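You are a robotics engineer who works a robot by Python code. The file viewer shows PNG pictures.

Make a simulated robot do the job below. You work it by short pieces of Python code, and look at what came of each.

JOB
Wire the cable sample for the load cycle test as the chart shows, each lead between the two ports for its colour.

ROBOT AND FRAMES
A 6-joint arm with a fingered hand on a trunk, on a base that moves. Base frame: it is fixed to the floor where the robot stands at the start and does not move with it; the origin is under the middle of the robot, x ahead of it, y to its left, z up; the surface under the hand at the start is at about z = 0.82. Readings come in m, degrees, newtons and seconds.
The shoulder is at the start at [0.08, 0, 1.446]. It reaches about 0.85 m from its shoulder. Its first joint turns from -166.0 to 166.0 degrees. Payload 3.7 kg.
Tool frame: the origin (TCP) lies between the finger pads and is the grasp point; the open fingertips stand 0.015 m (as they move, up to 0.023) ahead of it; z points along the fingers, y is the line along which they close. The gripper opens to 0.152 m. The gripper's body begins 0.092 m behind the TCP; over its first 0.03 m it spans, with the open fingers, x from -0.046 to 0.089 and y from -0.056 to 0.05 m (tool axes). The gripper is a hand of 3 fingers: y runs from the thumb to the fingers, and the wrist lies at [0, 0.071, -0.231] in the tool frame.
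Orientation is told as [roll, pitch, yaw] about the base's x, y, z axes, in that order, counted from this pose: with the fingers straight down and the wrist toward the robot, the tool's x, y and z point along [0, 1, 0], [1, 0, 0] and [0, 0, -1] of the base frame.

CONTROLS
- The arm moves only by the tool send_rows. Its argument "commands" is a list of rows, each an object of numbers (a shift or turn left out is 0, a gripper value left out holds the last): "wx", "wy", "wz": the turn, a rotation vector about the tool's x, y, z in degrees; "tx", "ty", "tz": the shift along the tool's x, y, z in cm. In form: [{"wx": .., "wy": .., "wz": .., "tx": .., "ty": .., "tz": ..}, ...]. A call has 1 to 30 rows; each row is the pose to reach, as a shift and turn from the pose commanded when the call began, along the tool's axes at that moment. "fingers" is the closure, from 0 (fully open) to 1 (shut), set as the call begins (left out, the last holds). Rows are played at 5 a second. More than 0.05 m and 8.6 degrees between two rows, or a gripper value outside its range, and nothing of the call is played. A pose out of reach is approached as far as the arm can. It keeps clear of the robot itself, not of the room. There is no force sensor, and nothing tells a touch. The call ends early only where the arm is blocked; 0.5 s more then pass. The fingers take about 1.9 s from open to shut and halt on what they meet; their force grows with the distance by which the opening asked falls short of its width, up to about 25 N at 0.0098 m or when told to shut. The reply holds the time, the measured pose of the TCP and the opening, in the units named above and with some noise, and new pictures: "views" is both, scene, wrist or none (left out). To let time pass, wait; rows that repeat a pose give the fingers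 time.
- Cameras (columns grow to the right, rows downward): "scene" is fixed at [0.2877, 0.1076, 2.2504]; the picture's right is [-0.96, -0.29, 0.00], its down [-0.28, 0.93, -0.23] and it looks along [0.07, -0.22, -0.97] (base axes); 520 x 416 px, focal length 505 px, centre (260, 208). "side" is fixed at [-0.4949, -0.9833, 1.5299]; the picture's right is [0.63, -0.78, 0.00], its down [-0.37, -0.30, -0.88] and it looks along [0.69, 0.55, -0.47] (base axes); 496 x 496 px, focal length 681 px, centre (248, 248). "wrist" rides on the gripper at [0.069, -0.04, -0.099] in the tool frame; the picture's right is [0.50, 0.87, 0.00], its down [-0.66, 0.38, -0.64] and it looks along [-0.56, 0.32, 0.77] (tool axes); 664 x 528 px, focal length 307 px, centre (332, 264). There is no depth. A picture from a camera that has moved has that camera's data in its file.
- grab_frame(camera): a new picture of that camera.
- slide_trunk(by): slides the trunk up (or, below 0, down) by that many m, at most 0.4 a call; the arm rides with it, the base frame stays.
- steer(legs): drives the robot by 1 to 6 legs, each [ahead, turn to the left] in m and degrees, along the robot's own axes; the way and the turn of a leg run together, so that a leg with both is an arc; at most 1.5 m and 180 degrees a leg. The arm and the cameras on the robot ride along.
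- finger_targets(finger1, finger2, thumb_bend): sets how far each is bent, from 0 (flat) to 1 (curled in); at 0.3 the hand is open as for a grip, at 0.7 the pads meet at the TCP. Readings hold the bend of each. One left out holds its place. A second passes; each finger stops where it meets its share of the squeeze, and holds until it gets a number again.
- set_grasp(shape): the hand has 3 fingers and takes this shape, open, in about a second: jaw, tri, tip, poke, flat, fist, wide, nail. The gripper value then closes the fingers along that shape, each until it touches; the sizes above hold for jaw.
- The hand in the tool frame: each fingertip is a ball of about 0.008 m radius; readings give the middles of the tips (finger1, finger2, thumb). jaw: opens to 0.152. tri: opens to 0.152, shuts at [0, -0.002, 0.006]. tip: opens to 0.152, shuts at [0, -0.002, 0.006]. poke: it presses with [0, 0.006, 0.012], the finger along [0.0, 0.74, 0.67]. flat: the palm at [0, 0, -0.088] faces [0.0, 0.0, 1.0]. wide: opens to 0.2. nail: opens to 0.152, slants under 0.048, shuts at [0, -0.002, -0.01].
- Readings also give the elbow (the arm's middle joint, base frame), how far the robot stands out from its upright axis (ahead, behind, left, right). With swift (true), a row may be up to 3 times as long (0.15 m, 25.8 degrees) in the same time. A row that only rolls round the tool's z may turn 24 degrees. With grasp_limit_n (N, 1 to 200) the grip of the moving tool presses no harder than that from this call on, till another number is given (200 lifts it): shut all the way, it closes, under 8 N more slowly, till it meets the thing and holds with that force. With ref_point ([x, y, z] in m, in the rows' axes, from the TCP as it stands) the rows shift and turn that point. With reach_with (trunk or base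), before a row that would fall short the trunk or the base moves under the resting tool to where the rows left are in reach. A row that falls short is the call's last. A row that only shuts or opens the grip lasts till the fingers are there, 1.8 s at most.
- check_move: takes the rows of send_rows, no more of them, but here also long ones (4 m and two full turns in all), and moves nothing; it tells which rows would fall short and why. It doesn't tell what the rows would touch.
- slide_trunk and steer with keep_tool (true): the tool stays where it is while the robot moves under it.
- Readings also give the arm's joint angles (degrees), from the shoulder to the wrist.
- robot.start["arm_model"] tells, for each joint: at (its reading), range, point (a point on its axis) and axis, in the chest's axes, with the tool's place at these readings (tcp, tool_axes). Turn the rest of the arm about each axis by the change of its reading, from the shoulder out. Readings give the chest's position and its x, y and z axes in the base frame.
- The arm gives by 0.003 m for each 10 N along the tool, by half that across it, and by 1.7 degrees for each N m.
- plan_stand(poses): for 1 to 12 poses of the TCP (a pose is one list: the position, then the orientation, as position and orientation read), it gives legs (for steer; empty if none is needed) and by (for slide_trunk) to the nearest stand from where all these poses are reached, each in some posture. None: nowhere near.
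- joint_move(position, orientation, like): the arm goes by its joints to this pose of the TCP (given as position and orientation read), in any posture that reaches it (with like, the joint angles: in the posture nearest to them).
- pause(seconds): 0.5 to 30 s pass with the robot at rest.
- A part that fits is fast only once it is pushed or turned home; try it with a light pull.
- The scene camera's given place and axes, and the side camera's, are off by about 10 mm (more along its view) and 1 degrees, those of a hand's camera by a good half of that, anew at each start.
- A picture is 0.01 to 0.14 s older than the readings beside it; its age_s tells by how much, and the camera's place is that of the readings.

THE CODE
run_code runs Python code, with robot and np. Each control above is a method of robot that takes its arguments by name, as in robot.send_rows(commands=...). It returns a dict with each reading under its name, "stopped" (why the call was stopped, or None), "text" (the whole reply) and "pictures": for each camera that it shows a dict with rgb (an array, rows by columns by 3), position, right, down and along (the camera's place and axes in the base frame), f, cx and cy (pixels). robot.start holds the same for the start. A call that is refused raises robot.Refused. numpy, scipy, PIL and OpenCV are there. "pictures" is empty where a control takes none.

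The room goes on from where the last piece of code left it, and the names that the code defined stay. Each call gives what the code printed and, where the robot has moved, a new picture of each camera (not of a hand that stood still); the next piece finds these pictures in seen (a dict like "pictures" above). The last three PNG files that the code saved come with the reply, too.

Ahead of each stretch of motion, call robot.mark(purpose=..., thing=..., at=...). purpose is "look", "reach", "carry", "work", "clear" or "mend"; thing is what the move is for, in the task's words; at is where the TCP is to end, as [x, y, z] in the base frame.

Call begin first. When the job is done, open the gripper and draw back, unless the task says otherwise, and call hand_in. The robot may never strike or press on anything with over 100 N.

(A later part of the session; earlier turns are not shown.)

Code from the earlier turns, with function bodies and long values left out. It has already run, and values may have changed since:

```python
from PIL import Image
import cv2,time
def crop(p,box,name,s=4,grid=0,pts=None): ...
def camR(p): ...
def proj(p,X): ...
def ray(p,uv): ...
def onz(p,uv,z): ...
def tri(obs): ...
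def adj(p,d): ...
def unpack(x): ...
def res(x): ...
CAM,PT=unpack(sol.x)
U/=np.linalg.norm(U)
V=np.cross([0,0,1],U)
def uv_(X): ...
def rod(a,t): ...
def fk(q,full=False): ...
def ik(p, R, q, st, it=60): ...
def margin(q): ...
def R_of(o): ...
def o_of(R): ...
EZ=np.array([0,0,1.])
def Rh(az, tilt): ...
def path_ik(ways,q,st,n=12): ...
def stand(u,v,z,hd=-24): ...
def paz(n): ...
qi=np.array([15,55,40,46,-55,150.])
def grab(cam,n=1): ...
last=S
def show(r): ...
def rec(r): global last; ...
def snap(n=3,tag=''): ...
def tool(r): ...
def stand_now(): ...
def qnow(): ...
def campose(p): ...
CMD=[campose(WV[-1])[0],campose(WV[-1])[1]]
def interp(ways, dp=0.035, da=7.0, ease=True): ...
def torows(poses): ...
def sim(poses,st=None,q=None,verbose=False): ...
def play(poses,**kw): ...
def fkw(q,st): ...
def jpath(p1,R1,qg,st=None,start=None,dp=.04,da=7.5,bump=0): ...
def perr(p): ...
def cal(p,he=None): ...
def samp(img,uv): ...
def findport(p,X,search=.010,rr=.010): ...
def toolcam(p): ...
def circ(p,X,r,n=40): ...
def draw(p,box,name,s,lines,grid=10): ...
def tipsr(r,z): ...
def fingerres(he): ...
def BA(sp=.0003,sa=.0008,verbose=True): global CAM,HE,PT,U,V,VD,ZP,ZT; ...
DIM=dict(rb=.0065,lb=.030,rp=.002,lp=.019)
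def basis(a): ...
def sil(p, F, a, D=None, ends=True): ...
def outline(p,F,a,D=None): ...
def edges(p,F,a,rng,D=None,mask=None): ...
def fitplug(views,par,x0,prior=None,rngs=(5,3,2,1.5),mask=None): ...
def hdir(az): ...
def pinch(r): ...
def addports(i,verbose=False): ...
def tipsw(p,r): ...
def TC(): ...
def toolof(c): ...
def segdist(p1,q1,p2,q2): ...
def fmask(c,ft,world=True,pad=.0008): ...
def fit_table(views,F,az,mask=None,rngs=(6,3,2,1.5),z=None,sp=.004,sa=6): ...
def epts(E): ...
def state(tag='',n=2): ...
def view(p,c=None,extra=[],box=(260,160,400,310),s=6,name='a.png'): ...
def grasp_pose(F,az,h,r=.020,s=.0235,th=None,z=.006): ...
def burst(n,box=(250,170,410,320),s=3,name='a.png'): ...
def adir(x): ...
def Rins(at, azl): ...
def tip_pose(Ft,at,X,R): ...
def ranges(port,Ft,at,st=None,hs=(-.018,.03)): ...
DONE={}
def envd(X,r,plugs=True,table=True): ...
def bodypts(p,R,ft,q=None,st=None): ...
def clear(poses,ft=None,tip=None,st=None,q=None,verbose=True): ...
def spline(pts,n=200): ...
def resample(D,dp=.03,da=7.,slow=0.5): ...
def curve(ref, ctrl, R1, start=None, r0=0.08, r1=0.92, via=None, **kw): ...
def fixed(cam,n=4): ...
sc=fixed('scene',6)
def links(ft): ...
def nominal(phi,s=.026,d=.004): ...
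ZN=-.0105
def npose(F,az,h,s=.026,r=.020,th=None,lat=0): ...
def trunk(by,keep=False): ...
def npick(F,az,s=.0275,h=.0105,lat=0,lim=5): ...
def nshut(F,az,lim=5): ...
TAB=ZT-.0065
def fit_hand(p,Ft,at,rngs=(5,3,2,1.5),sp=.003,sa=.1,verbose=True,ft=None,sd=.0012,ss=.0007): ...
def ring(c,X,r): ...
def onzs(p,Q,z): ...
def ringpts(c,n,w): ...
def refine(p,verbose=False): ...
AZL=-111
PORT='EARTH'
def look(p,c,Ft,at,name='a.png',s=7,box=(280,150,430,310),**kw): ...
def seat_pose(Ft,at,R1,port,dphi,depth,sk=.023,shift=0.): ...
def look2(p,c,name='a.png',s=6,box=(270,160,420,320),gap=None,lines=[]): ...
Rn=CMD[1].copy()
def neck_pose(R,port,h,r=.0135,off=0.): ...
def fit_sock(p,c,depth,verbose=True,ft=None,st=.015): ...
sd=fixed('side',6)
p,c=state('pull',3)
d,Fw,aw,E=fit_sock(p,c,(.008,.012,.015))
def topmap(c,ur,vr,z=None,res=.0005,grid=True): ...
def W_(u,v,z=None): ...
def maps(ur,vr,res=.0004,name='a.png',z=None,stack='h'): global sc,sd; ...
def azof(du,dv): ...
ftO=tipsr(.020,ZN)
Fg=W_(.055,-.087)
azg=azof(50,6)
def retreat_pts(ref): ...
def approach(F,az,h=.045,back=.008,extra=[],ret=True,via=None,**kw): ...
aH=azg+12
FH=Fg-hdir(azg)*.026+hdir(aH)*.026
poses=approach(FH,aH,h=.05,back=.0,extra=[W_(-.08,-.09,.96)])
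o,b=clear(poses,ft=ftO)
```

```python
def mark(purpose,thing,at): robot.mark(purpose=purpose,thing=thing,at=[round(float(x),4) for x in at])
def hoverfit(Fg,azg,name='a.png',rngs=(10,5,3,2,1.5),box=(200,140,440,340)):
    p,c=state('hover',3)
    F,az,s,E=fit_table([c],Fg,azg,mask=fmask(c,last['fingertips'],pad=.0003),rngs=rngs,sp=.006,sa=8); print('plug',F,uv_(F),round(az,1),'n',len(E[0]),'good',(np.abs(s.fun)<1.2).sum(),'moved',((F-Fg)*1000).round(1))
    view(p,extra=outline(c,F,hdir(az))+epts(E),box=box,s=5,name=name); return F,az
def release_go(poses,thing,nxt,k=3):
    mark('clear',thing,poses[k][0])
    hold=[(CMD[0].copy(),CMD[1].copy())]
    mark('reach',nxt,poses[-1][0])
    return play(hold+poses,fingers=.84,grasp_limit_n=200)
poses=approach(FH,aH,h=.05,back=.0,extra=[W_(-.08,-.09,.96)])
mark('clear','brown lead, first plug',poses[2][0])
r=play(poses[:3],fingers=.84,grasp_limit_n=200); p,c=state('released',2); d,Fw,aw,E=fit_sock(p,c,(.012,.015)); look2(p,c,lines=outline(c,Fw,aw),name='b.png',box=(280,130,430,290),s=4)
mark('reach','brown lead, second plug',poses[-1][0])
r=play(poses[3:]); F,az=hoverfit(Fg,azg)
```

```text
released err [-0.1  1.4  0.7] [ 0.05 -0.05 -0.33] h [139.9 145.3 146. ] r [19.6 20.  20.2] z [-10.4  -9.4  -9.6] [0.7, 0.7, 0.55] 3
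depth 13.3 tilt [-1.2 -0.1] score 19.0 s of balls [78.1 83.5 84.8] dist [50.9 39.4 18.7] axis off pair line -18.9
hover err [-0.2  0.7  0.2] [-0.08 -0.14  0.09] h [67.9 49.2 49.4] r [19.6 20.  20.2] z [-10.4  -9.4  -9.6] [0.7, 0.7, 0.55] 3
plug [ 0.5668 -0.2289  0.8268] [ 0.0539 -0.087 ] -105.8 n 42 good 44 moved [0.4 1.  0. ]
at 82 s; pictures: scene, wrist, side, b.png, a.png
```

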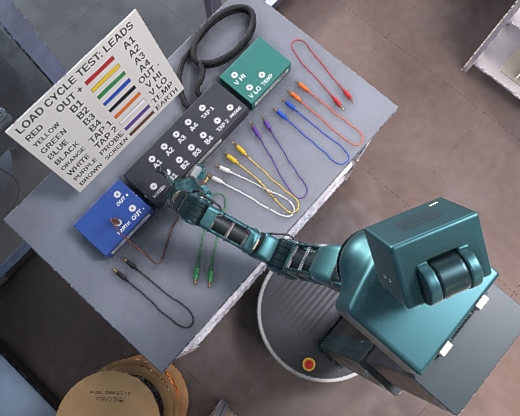

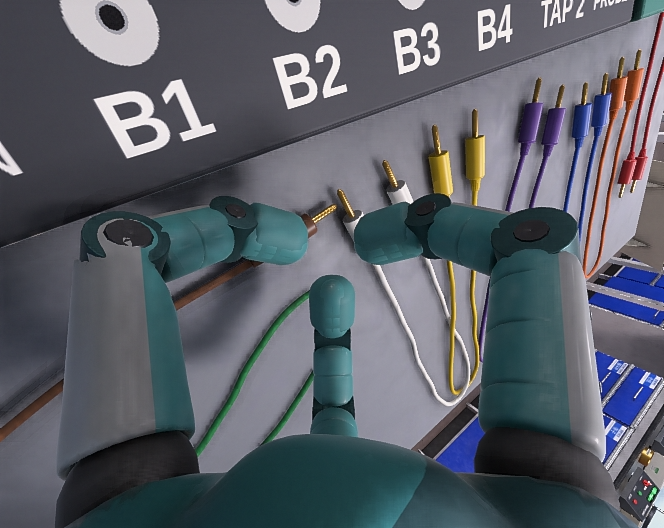

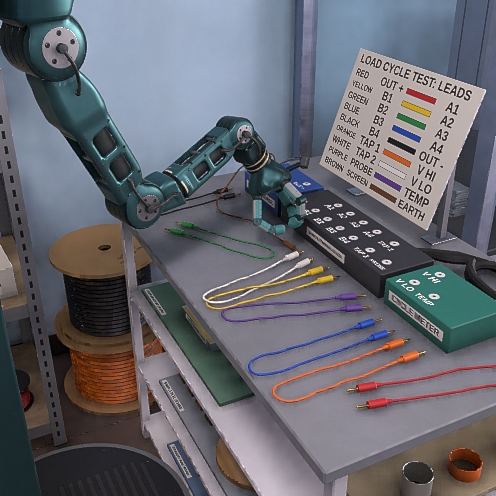

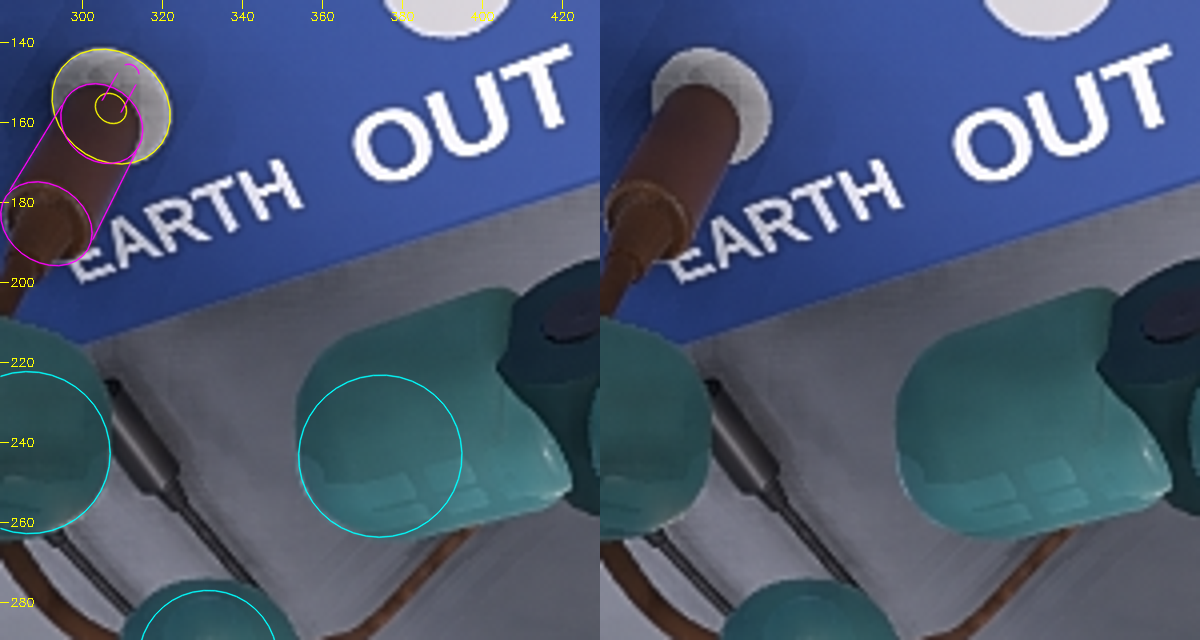

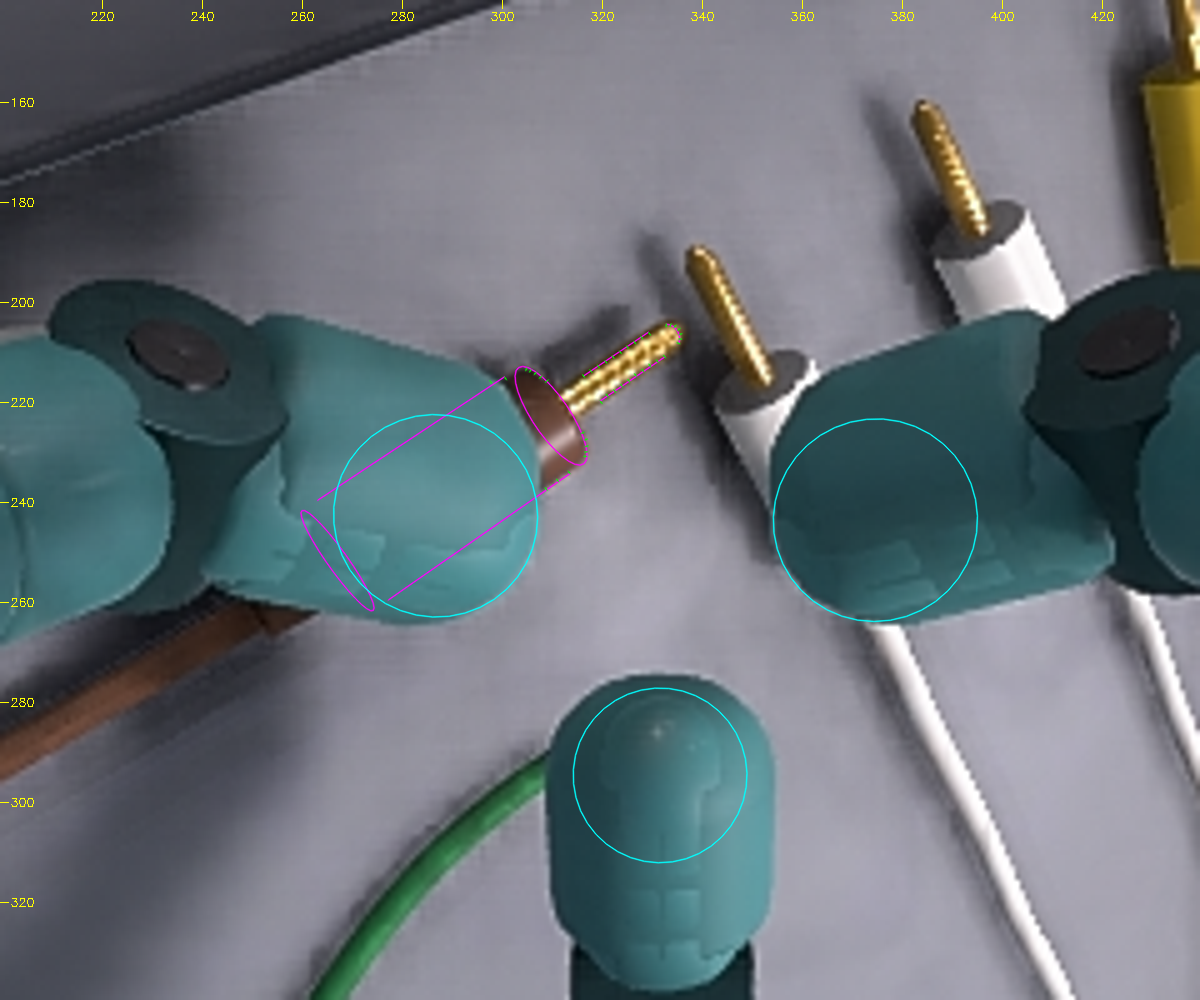

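```python
BX=(260,170,420,320)
def pick(F,az,thing,port,aH=None,s=.0275,h=.0105,lat=0,lift=.045):
    aH=az if aH is None else aH; FH=F-hdir(az)*s+hdir(aH)*s
    g=npose(FH,aH,h,s); up=npose(FH,aH,h+.013,s,lat=lat)
    mark('reach',thing,g[0])
    poses=interp([(up[0],up[1],.014),(g[0],g[1],.0065)]); clear(poses)
    r=play(poses); p0,c0=state('down',1)
    F,az,s_,E=fit_table([c0],F,az,mask=fmask(c0,last['fingertips'],pad=.0003),rngs=(6,3,2,1.5),sp=.003,sa=5)
    im0=view(p0,extra=outline(c0,F,hdir(az)),box=BX,s=4,name=None)
    hh=(np.array(last['fingertips'])@toolof(c0)[1].T+toolof(c0)[0])[1:,2]-TAB
    if hh.max()>.0138: Image.fromarray(im0).save('a.png'); print('TIPS HIGH'); return None
    return shut_lift(F,az,thing,port,im0,lift)
def shut_lift(F,az,thing,port,im0=None,lift=.045):
    r=play([(CMD[0]+[0,0,-.0015],CMD[1])]*3,fingers=1.0,grasp_limit_n=5); p,c=state('shut',1); a,R=toolof(c)
    F,az,s_,E=fit_table([c],F,az,mask=fmask(c,last['fingertips'],pad=.0003),rngs=(8,4,2,1.5),sp=.003,sa=6)
    Ft,at=R.T@(F-a),R.T@hdir(az)
    im1=view(p,extra=outline(TC(),Ft,at)+epts(E),box=BX,s=4,name=None)
    mark('carry',thing,PT[port]+[0,0,.03])
    r=play(interp([(CMD[0]+[0,0,.016],CMD[1],.008),(CMD[0]+[0,0,lift],CMD[1],.016)])); p,c=state('lift',3)
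    Ft,at,E=fit_hand(p,Ft,at)
    im2=view(p,extra=outline(TC(),Ft,at)+epts(E),box=BX,s=4,name=None); Image.fromarray(np.hstack([x for x in (im0,im1,im2) if x is not None])).save('a.png')
    return Ft,at
clear([npose(F-hdir(az)*.0275+hdir(-96)*.0275,-96,.011,.0275)])
Ft,at=pick(F,az,'brown lead, second plug','SCREEN',aH=-96)
```

```text
rows 1 ik err 0.0 margin 34.9 at 0 maxdq 0 | [('f2', 'table', -3, 0), ('f3', 'table', -2, 0), ('f3', 'box', 3, 0), ('f1', 'table', 20, 0), ('f1', 'box', 32, 0), ('palm', 'box', 36, 0), ('cam', 'box', 51, 0)]
rows 4 ik err 0.0 margin 34.9 at 3 maxdq 2.6 | [('f2', 'table', -3, 3), ('f3', 'table', -3, 3), ('f3', 'box', 3, 0), ('f1', 'table', 19, 3), ('f1', 'box', 32, 2), ('palm', 'box', 36, 3), ('cam', 'box', 50, 3)]
down err [-0.9  0.1  1.6] [0.04 0.1  0.13] h [29.9 13.2 11.3] r [19.6 20.6 20.2] z [-10.4 -11.4  -9.6] [0.7, 0.7, 0.55] 0
shut err [-0.1  2.4  2.7] [0.15 0.26 0.29] h [22.7 12.  12.9] r [ 8.6 16.5 14.6] z [-10.2 -10.  -10.4] [0.75, 0.71, 0.59] 0
lift err [ 0.6  1.4 -0.6] [-0.09 -0.17  0.23] h [62.5 53.6 54.6] r [ 3.6 16.5 13. ] z [-11.7 -10.   -9.3] [0.77, 0.71, 0.6] 2
hand F [ 9.3  5.4 13.3] tip [23.9  8.1 24.7] phi,yaw [52.   8.3] s 27.9 d 7.6 dist [np.float64(16.3), np.float64(14.4), np.float64(15.1)] n 43 sd [0.3 0.2 0.5 0.7 0.4]
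at 86 s; pictures: scene, wrist, side, a.png
```

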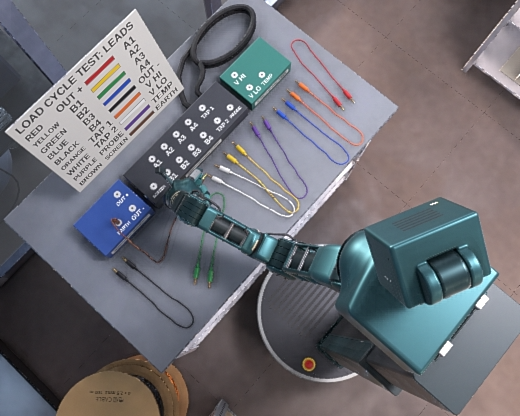

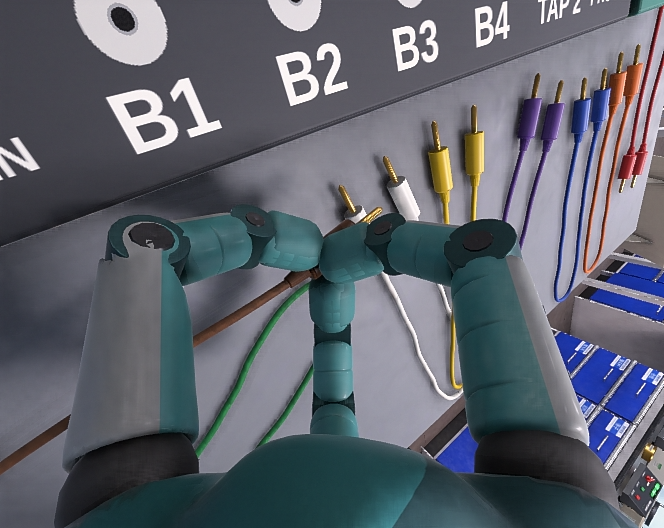

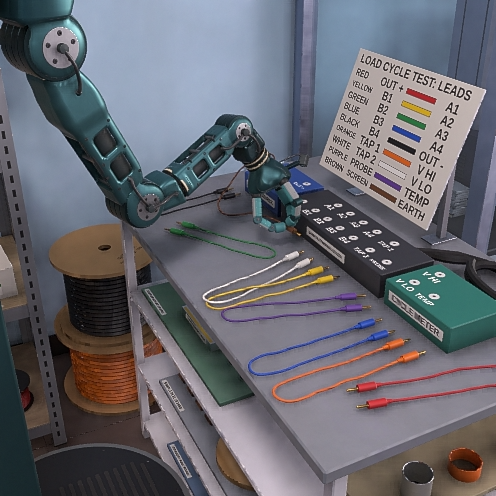

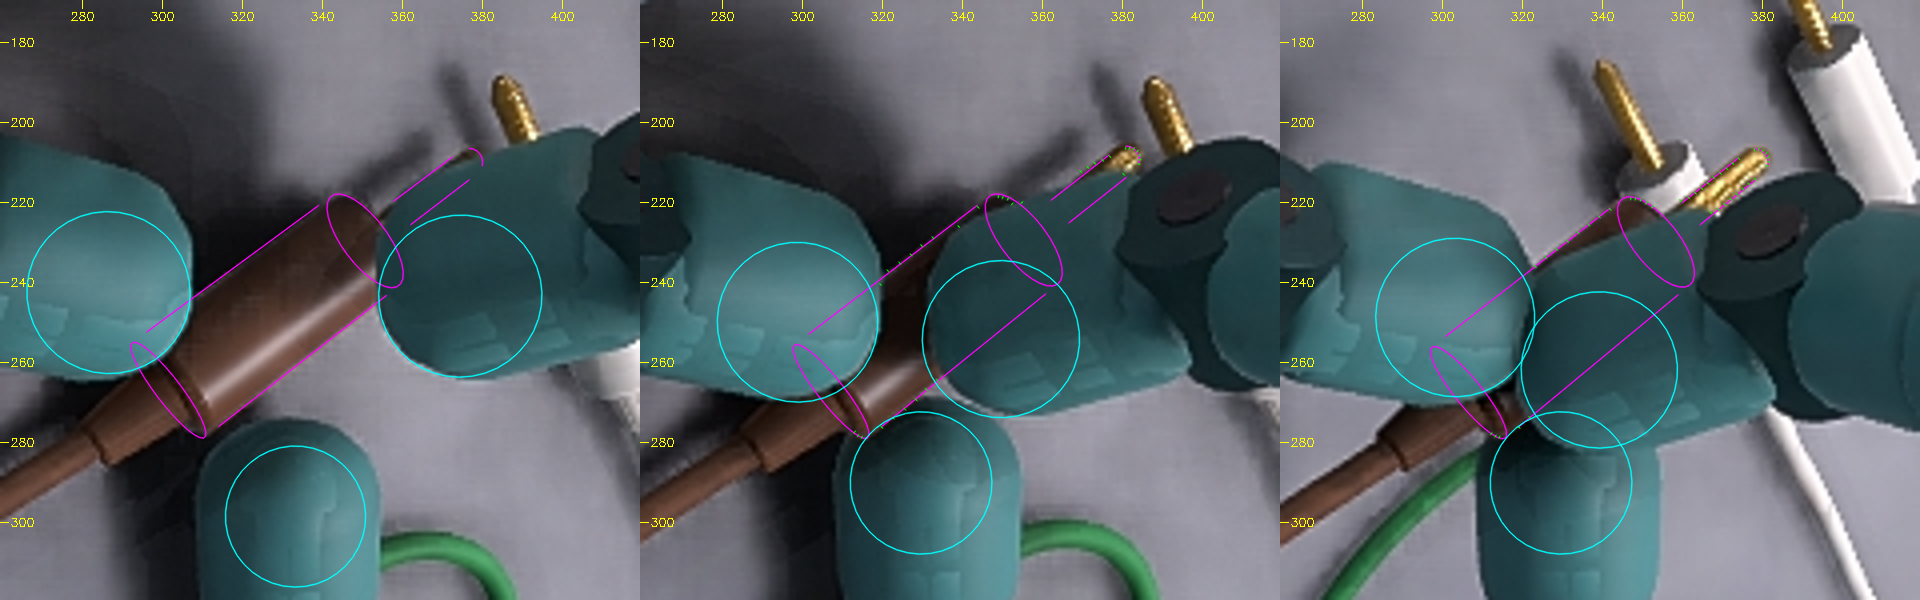

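```python
def both(port,Ft,at,st=None,dphi=None):
    st=st or stand_now(); out=[]; phi=np.degrees(np.arccos(at[2])); dphi=dphi or phi-28
    global AZL
    keep=AZL
    for azl in range(-70,-181,-4):
        AZL=azl; R=Rins(at,azl); q=qi; m=99
        for po in [tip_pose(Ft,at,PT[port]+[0,0,.025],R),tip_pose(Ft,at,PT[port]+[0,0,-.005],R),seat_pose(Ft,at,R,port,dphi,.018),seat_pose(Ft,at,R,port,dphi,-.02)]:
            q,e=ik(*po,q,st); m=min(m,margin(q),(q[2]-8)) if e<1e-4 else -1
            if m<0: break
        if m>1: out.append((azl,int(m)))
    AZL=keep; return out
def carry_path(Ft,at,port,azl,mid=None,top=.925,r0=.03,r1=.9,h=.008):
    tip=Ft+at*DIM['lp']; t0=CMD[0]+CMD[1]@tip; R1=Rins(at,azl); X=PT[port]+[0,0,h]
    mid=[(t0+X)/2*[1,1,0]+[0,0,top]-V*.015] if mid is None else mid
    poses=curve(tip,[t0+[0,0,.04]-V*.003]+mid+[X+[0,0,.03],X],R1,r0=r0,r1=r1); o,b=clear(poses,tip=tip); return poses,o
def look(p,c,Ft,at,name='a.png',s=6,box=(280,150,430,310),**kw):
    F1,a1,E=fit_hand(p,Ft,at,**kw); a,R=toolof(c); T=a+R@(F1+a1*DIM['lp']); print('tip-hole mm',((T-PT[PORT])*1000).round(1),'axis',(R@a1).round(3),c['used'],(c['sd'][:3]*1000).round(1) if c['used'] else '')
    im=view(p,extra=outline(TC(),F1,a1)+epts(E)+[(ring(c,PT[PORT],.0025),(255,255,0)),(ring(c,PT[PORT],.0095),(255,255,0))],box=box,s=s,name=None)
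    Image.fromarray(np.hstack([im,crop(p,box,None,s)])).save(name); return F1,a1
PORT='SCREEN'; print(both(PORT,Ft,at)); AZL=-118
poses,o=carry_path(Ft,at,PORT,AZL,r0=.15); print(o[[0,-1]].round())
if o[:,7].min()>2 and o[:,6].max()<.5:
    r=play(poses); p,c=state('over '+PORT,3); Ft,at=look(p,c,Ft,at)
```

```text
[(-114, 27), (-118, 22), (-122, 18), (-126, 14), (-130, 9), (-134, 4)]
rows 16 ik err 0.0 margin 22.2 at 9 maxdq 9.1 | [('tip', 'box', 6, 15), ('f1', 'box', 18, 15), ('f3', 'box', 19, 0), ('f2', 'box', 44, 15), ('cam', 'chart', 51, 15), ('f2', 'table', 56, 0), ('f3', 'table', 57, 0)]
[[-16.  19.  99. -11. -84. 135.   0.  31.]
 [ 11.  38.  51.  82. -67. 130.   0.  42.]]
over SCREEN err [-0.5  1.7 -0.3] [-0.06  0.3  -0.17] h [104.7 107.8 110.6] r [ 2.  15.9 13. ] z [-13.   -8.6  -9.3] [0.78, 0.72, 0.6] 5
hand F [ 8.1  6.5 11.5] tip [21.4 10.5 24.1] phi,yaw [46.7 12.2] s 25.7 d 4.5 dist [np.float64(13.8), np.float64(13.1), np.float64(13.2)] n 18 sd [2.2 1.1 3.1 6.5 3.7]
tip-hole mm [-2.7  3.7  9.8] axis [-0.037  0.108 -0.993] [('OUT+', 60), ('OUT-', 60), ('SCREEN', 56), ('B1', 43), ('A1', 38)] [0.1 0.1 0.1]
at 90 s; pictures: scene, wrist, side, a.png
```

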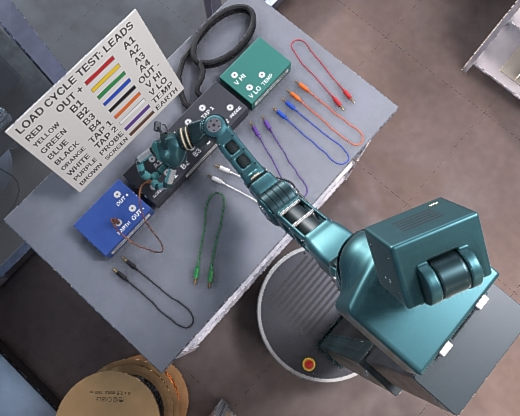

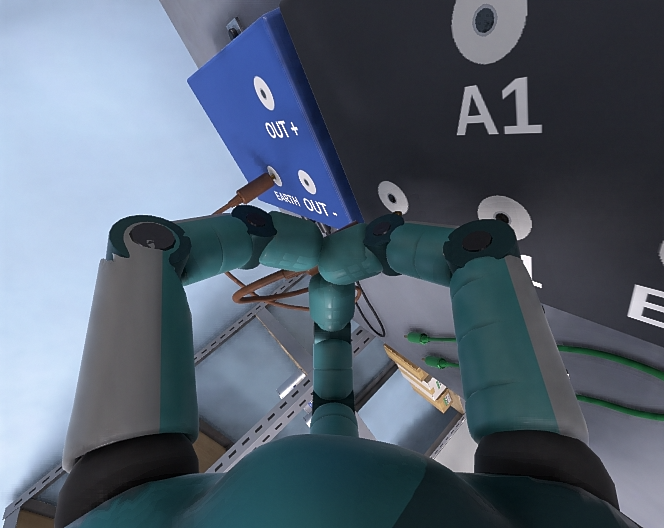

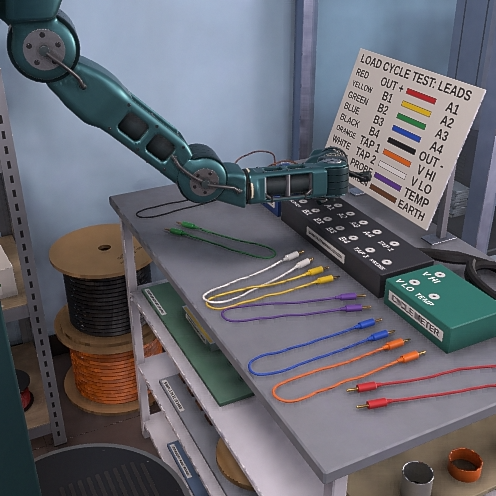

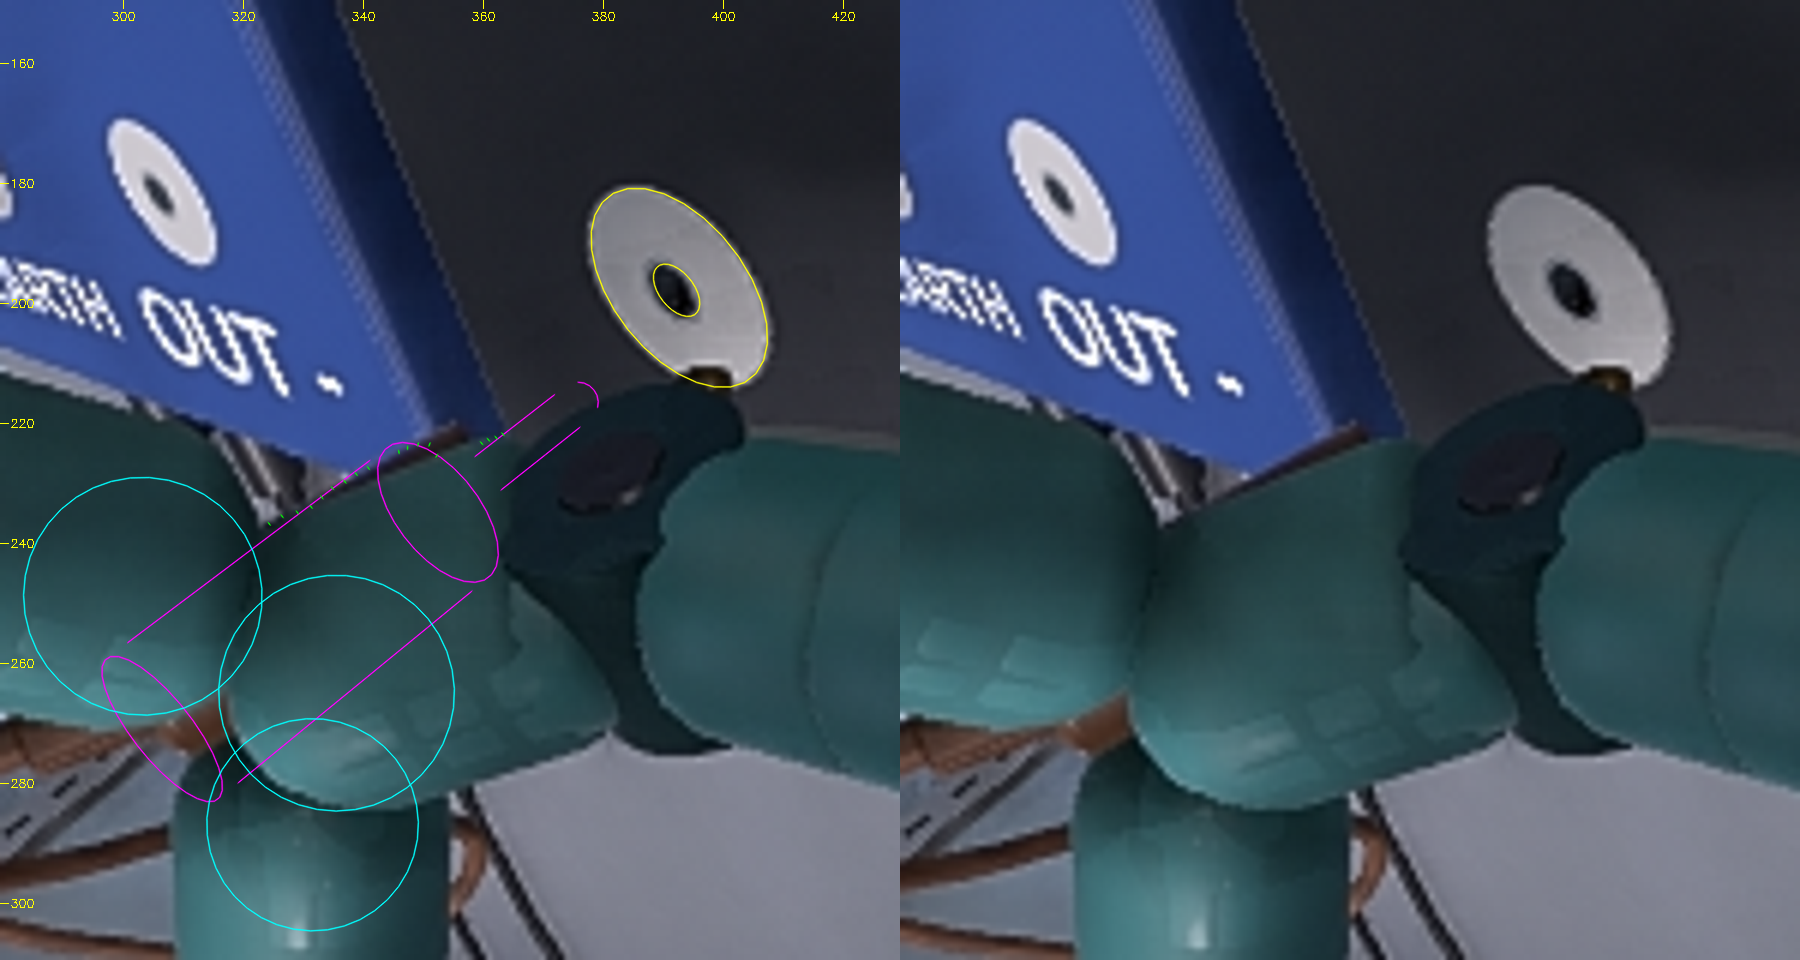

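```python
import inspect
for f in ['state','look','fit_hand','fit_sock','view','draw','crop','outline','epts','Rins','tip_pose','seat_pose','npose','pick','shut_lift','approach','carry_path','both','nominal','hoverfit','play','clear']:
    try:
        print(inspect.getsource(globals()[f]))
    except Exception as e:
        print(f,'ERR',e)
```

```text
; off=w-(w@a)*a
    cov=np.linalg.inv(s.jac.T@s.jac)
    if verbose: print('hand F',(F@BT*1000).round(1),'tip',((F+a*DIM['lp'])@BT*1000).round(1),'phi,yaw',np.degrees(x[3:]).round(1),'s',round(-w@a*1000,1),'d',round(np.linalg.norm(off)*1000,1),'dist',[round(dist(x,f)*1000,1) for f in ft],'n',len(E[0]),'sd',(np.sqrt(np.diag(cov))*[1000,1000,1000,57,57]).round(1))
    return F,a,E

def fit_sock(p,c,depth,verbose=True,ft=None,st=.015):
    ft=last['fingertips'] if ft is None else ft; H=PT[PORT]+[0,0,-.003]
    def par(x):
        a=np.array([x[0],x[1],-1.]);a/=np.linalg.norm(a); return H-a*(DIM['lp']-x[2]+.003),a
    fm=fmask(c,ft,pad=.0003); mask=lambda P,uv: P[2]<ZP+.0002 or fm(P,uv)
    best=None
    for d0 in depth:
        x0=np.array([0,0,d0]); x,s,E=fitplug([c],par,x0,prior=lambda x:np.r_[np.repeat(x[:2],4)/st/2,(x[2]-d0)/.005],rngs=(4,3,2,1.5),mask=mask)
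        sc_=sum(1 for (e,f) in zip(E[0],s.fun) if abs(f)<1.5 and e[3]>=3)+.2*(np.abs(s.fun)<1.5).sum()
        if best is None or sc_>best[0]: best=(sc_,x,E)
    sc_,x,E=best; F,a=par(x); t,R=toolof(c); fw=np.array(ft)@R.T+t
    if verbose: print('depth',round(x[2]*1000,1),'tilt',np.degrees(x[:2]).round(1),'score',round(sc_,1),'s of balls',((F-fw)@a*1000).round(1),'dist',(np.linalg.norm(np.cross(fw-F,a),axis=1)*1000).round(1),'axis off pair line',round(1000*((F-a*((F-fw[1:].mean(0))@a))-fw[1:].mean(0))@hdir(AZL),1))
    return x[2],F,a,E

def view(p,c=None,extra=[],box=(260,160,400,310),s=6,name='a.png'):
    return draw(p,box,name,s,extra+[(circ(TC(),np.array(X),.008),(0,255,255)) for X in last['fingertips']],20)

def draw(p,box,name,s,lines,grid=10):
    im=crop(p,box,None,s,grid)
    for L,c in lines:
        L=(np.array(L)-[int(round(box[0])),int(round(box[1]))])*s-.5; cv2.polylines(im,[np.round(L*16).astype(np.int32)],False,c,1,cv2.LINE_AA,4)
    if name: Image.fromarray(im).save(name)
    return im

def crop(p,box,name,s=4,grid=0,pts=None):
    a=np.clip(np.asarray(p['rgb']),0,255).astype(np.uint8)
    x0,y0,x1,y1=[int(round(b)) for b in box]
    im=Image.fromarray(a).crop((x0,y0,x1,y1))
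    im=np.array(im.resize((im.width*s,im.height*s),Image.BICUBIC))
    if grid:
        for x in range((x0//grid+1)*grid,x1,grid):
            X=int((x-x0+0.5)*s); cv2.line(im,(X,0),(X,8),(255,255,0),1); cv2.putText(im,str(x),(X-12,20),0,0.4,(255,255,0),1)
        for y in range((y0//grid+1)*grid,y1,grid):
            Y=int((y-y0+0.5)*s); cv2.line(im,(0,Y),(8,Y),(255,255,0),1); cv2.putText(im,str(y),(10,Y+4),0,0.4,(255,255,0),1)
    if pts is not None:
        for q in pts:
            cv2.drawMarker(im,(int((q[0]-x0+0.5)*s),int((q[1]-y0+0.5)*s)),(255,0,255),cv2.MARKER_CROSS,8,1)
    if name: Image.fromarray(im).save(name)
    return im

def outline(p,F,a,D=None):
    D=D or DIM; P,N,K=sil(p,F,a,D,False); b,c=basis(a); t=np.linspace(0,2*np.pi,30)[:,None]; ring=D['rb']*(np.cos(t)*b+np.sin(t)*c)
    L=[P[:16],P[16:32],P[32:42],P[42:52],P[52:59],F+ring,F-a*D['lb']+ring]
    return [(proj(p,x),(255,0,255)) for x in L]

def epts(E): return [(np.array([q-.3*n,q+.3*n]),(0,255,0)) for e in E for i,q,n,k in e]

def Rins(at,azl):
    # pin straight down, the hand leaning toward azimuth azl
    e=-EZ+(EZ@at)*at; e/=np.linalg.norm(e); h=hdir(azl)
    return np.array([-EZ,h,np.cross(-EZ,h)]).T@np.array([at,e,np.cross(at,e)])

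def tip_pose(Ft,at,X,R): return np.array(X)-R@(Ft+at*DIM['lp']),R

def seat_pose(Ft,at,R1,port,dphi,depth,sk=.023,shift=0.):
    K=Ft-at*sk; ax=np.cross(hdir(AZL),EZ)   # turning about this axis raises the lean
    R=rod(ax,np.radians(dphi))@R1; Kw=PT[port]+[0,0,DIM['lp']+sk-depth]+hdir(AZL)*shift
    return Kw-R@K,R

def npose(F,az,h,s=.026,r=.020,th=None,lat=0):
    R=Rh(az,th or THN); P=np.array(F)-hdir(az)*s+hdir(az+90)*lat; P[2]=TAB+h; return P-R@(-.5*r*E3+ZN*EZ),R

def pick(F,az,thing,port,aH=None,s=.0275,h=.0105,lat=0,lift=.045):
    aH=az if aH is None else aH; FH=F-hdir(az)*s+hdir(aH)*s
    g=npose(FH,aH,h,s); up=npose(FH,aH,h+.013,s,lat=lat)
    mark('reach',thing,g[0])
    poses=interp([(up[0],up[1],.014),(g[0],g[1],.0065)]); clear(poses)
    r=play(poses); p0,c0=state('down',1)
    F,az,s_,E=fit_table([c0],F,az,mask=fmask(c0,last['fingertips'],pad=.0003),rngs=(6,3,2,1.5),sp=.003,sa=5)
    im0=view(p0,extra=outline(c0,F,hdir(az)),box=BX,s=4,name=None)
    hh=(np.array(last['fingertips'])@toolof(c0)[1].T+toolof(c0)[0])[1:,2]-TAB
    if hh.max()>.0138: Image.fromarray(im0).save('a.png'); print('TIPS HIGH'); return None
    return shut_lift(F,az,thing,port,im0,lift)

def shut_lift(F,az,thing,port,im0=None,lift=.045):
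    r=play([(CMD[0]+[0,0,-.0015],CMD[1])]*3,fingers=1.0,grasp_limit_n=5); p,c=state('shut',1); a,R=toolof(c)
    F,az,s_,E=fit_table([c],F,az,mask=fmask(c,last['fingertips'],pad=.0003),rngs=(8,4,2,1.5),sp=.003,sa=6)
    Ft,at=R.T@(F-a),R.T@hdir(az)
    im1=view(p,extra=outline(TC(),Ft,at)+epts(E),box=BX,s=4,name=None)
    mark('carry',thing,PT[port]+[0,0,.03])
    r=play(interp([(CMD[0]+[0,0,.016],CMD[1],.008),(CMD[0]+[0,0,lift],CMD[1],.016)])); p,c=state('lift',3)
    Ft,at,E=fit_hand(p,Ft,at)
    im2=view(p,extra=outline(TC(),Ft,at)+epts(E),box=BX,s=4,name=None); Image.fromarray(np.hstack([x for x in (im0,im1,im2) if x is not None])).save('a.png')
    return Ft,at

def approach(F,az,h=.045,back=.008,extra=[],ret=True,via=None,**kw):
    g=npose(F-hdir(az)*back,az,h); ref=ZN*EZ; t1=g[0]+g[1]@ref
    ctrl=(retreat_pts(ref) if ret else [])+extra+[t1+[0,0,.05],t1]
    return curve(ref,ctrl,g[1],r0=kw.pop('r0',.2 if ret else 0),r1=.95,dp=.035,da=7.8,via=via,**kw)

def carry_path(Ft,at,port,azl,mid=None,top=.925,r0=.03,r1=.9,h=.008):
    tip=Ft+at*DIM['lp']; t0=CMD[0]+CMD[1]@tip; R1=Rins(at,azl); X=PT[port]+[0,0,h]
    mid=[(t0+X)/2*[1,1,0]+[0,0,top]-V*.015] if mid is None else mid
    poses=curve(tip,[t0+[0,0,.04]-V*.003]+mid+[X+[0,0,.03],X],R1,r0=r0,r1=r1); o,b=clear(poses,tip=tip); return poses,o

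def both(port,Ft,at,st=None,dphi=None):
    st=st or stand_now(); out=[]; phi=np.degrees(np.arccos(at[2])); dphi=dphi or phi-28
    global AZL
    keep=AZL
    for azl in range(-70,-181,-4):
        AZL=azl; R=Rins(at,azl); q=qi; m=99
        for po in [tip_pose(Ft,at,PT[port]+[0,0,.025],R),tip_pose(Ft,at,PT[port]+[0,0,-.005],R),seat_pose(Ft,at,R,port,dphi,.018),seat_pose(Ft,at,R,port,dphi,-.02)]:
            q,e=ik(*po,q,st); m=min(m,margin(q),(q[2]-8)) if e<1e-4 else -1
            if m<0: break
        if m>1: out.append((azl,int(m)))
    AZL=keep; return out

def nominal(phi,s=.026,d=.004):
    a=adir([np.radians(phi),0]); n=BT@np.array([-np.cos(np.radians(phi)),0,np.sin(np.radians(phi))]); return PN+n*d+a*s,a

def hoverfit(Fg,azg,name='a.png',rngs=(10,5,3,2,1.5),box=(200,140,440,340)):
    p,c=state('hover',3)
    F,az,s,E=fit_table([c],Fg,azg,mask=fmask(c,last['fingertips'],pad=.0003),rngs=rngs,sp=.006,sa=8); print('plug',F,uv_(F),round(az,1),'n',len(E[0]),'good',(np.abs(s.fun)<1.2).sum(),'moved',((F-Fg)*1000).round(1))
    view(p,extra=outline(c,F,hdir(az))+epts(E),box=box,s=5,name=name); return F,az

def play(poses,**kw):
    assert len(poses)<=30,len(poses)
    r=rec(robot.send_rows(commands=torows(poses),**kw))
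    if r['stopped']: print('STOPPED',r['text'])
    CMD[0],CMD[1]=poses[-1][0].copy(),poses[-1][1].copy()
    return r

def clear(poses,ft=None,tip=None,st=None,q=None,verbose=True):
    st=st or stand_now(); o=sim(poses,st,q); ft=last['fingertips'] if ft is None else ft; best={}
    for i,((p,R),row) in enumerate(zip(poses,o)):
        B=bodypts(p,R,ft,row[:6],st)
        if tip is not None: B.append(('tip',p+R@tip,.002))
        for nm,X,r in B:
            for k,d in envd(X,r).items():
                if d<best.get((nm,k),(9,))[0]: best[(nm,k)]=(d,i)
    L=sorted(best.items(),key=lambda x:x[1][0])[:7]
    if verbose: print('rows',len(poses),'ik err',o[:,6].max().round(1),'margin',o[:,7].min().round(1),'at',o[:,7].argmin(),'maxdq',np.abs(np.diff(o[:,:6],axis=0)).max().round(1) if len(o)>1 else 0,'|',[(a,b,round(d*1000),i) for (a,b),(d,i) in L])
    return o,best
at 90 s; pictures: none, as the robot has not moved
```

```python
p=grab('wrist',4) if 'n' in inspect.signature(grab).parameters else grab('wrist')
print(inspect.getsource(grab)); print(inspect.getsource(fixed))
crop(p,(270,160,430,320),'a.png',7,10)
cs=fixed('side'); q=proj(cs,PT['SCREEN']); print(q)
crop(cs,(q[0]-40,q[1]-60,q[0]+50,q[1]+25),'b.png',11,10)
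cc=fixed('scene'); q=proj(cc,PT['SCREEN']); print(q)
crop(cc,(q[0]-45,q[1]-45,q[0]+45,q[1]+45),'c.png',11,10)
print(last['fingertips'])
```

```text
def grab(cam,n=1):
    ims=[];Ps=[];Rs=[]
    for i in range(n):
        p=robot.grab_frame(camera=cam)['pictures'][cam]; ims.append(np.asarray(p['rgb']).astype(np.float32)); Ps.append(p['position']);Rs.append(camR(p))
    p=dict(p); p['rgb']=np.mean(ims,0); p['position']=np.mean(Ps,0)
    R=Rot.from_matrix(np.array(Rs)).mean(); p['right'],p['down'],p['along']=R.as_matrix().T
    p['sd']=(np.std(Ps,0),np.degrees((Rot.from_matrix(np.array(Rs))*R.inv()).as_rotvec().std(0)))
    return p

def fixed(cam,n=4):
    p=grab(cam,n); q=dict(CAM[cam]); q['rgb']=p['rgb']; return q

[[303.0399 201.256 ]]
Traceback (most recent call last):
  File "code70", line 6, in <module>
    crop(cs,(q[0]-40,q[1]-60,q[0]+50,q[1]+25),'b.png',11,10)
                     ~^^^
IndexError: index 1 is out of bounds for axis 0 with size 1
at 90 s; pictures: a.png
```

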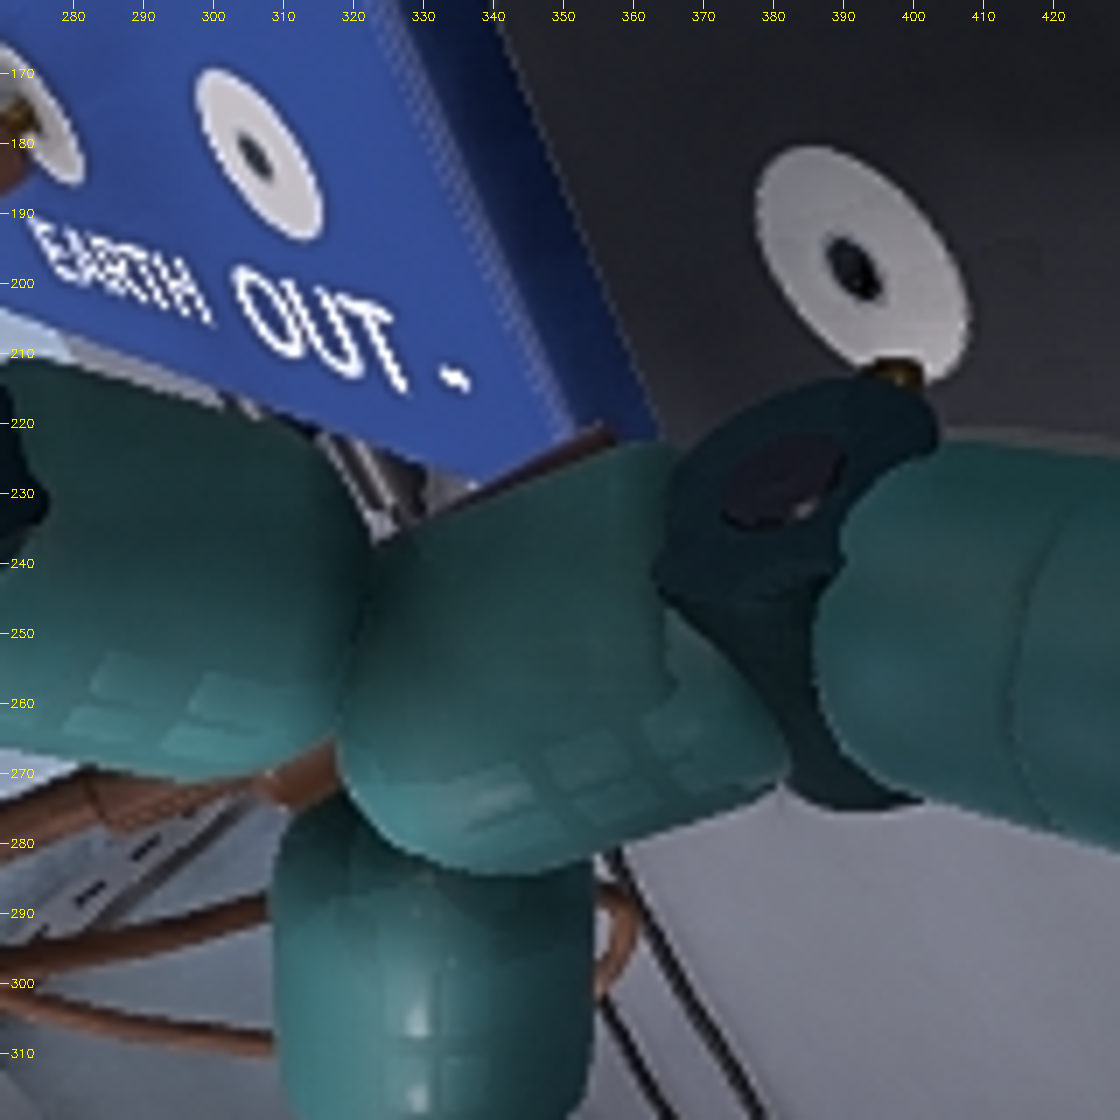

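```python
pw=p
cs=fixed('side',8); q=proj(cs,PT['SCREEN'])[0]; print(q)
crop(cs,(q[0]-40,q[1]-60,q[0]+50,q[1]+25),'b.png',11,10)
cc=fixed('scene',8); q=proj(cc,PT['SCREEN'])[0]; print(q)
crop(cc,(q[0]-45,q[1]-45,q[0]+45,q[1]+45),'c.png',11,10)
crop(pw,(0,0,664,528),'a.png',2,50)
print(last['fingertips'])
```

```text
[303.0399 201.256 ]
[153.4811 186.1535]
[[0.0017, 0.001, -0.013], [-0.0137, 0.008, -0.0086], [0.0001, -0.013, -0.0093]]
at 90 s; pictures: b.png, c.png, a.png
```

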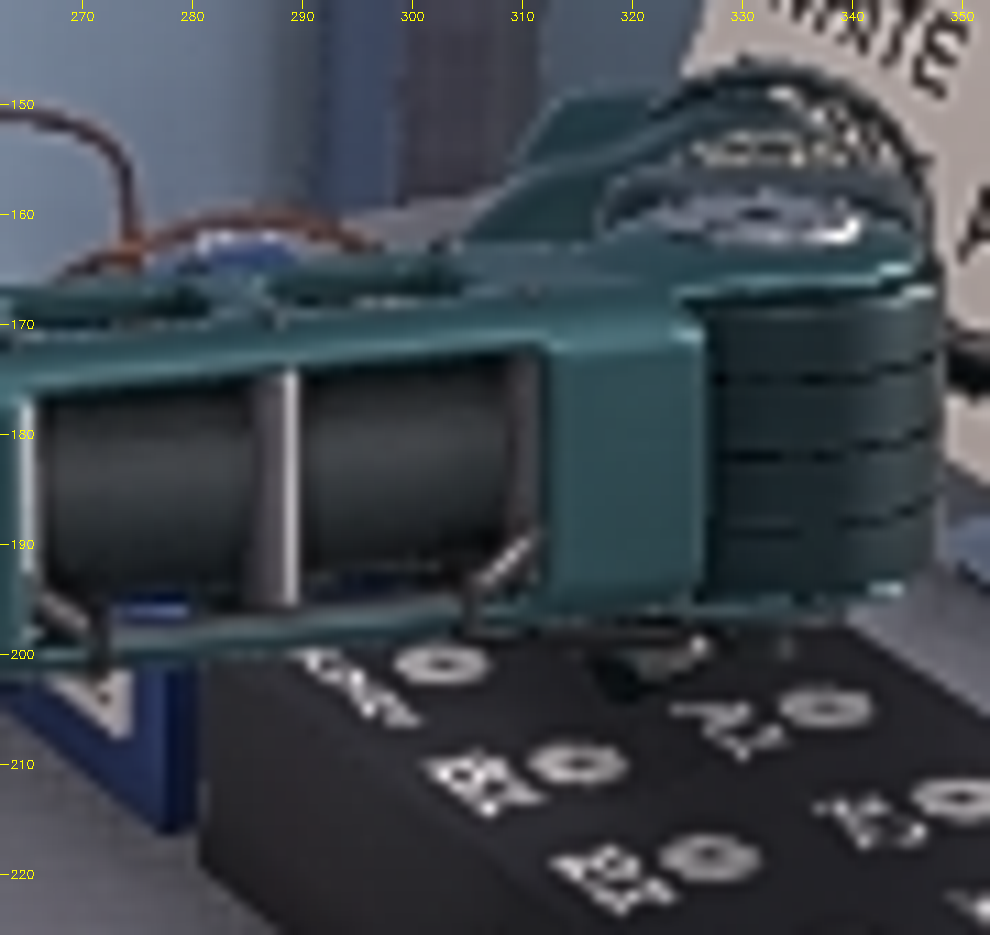

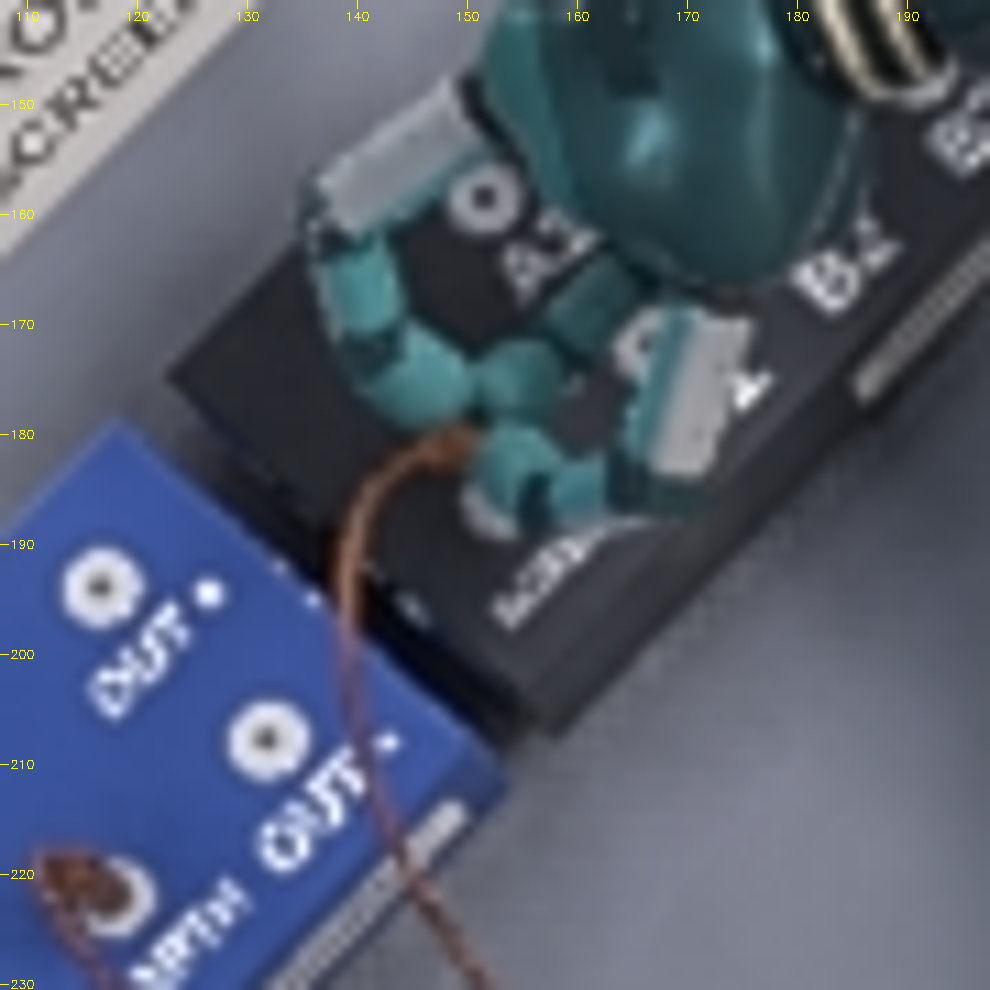

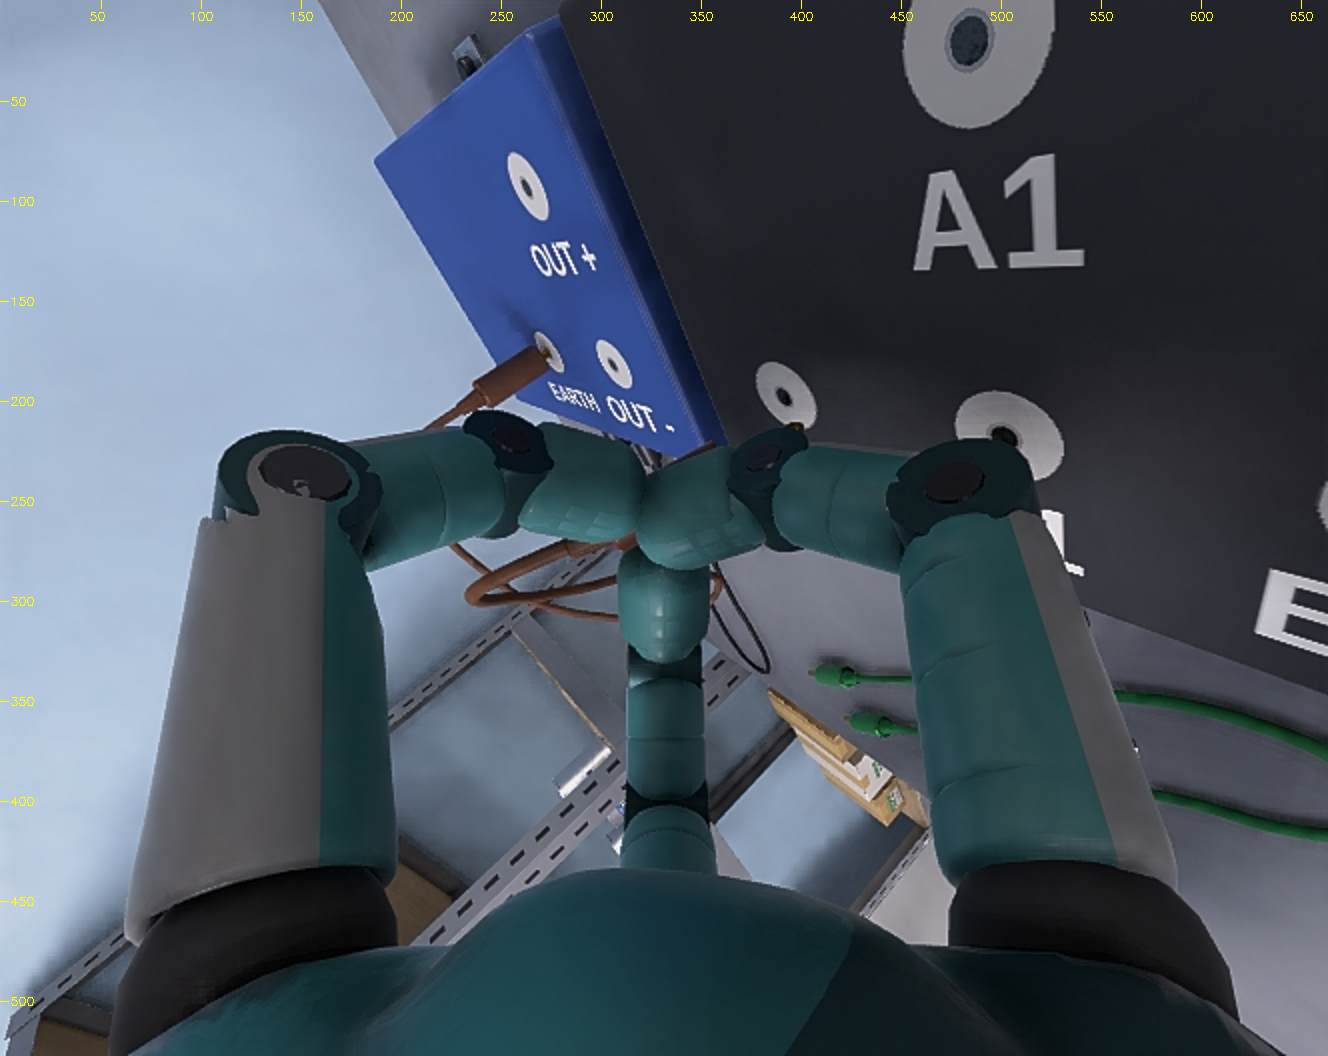

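```python
p,c=state('hover2',6); pw=p; cw=c
g=dict(p); g['rgb']=255*(np.clip(p['rgb'],0,255)/255)**.6
a=crop(g,(375,195,415,235),None,18,5); b=crop(g,(325,205,365,245),None,18,5); d=crop(g,(275,250,325,290),None,18,5)
Image.fromarray(np.hstack([a,b])).save('a.png'); Image.fromarray(d).save('b.png')
print(c['used'],c['sd'])
```

```text
hover2 err [-0.5  1.7 -0.3] [-0.06  0.3  -0.17] h [104.7 107.8 110.6] r [ 2.  15.9 13. ] z [-13.   -8.6  -9.3] [0.78, 0.72, 0.6] 5
[('OUT+', 60), ('OUT-', 60), ('SCREEN', 56), ('B1', 43), ('A1', 38)] [0.0001 0.0001 0.0001 0.0007 0.0007 0.0004 0.0356]
at 90 s; pictures: a.png, b.png
```

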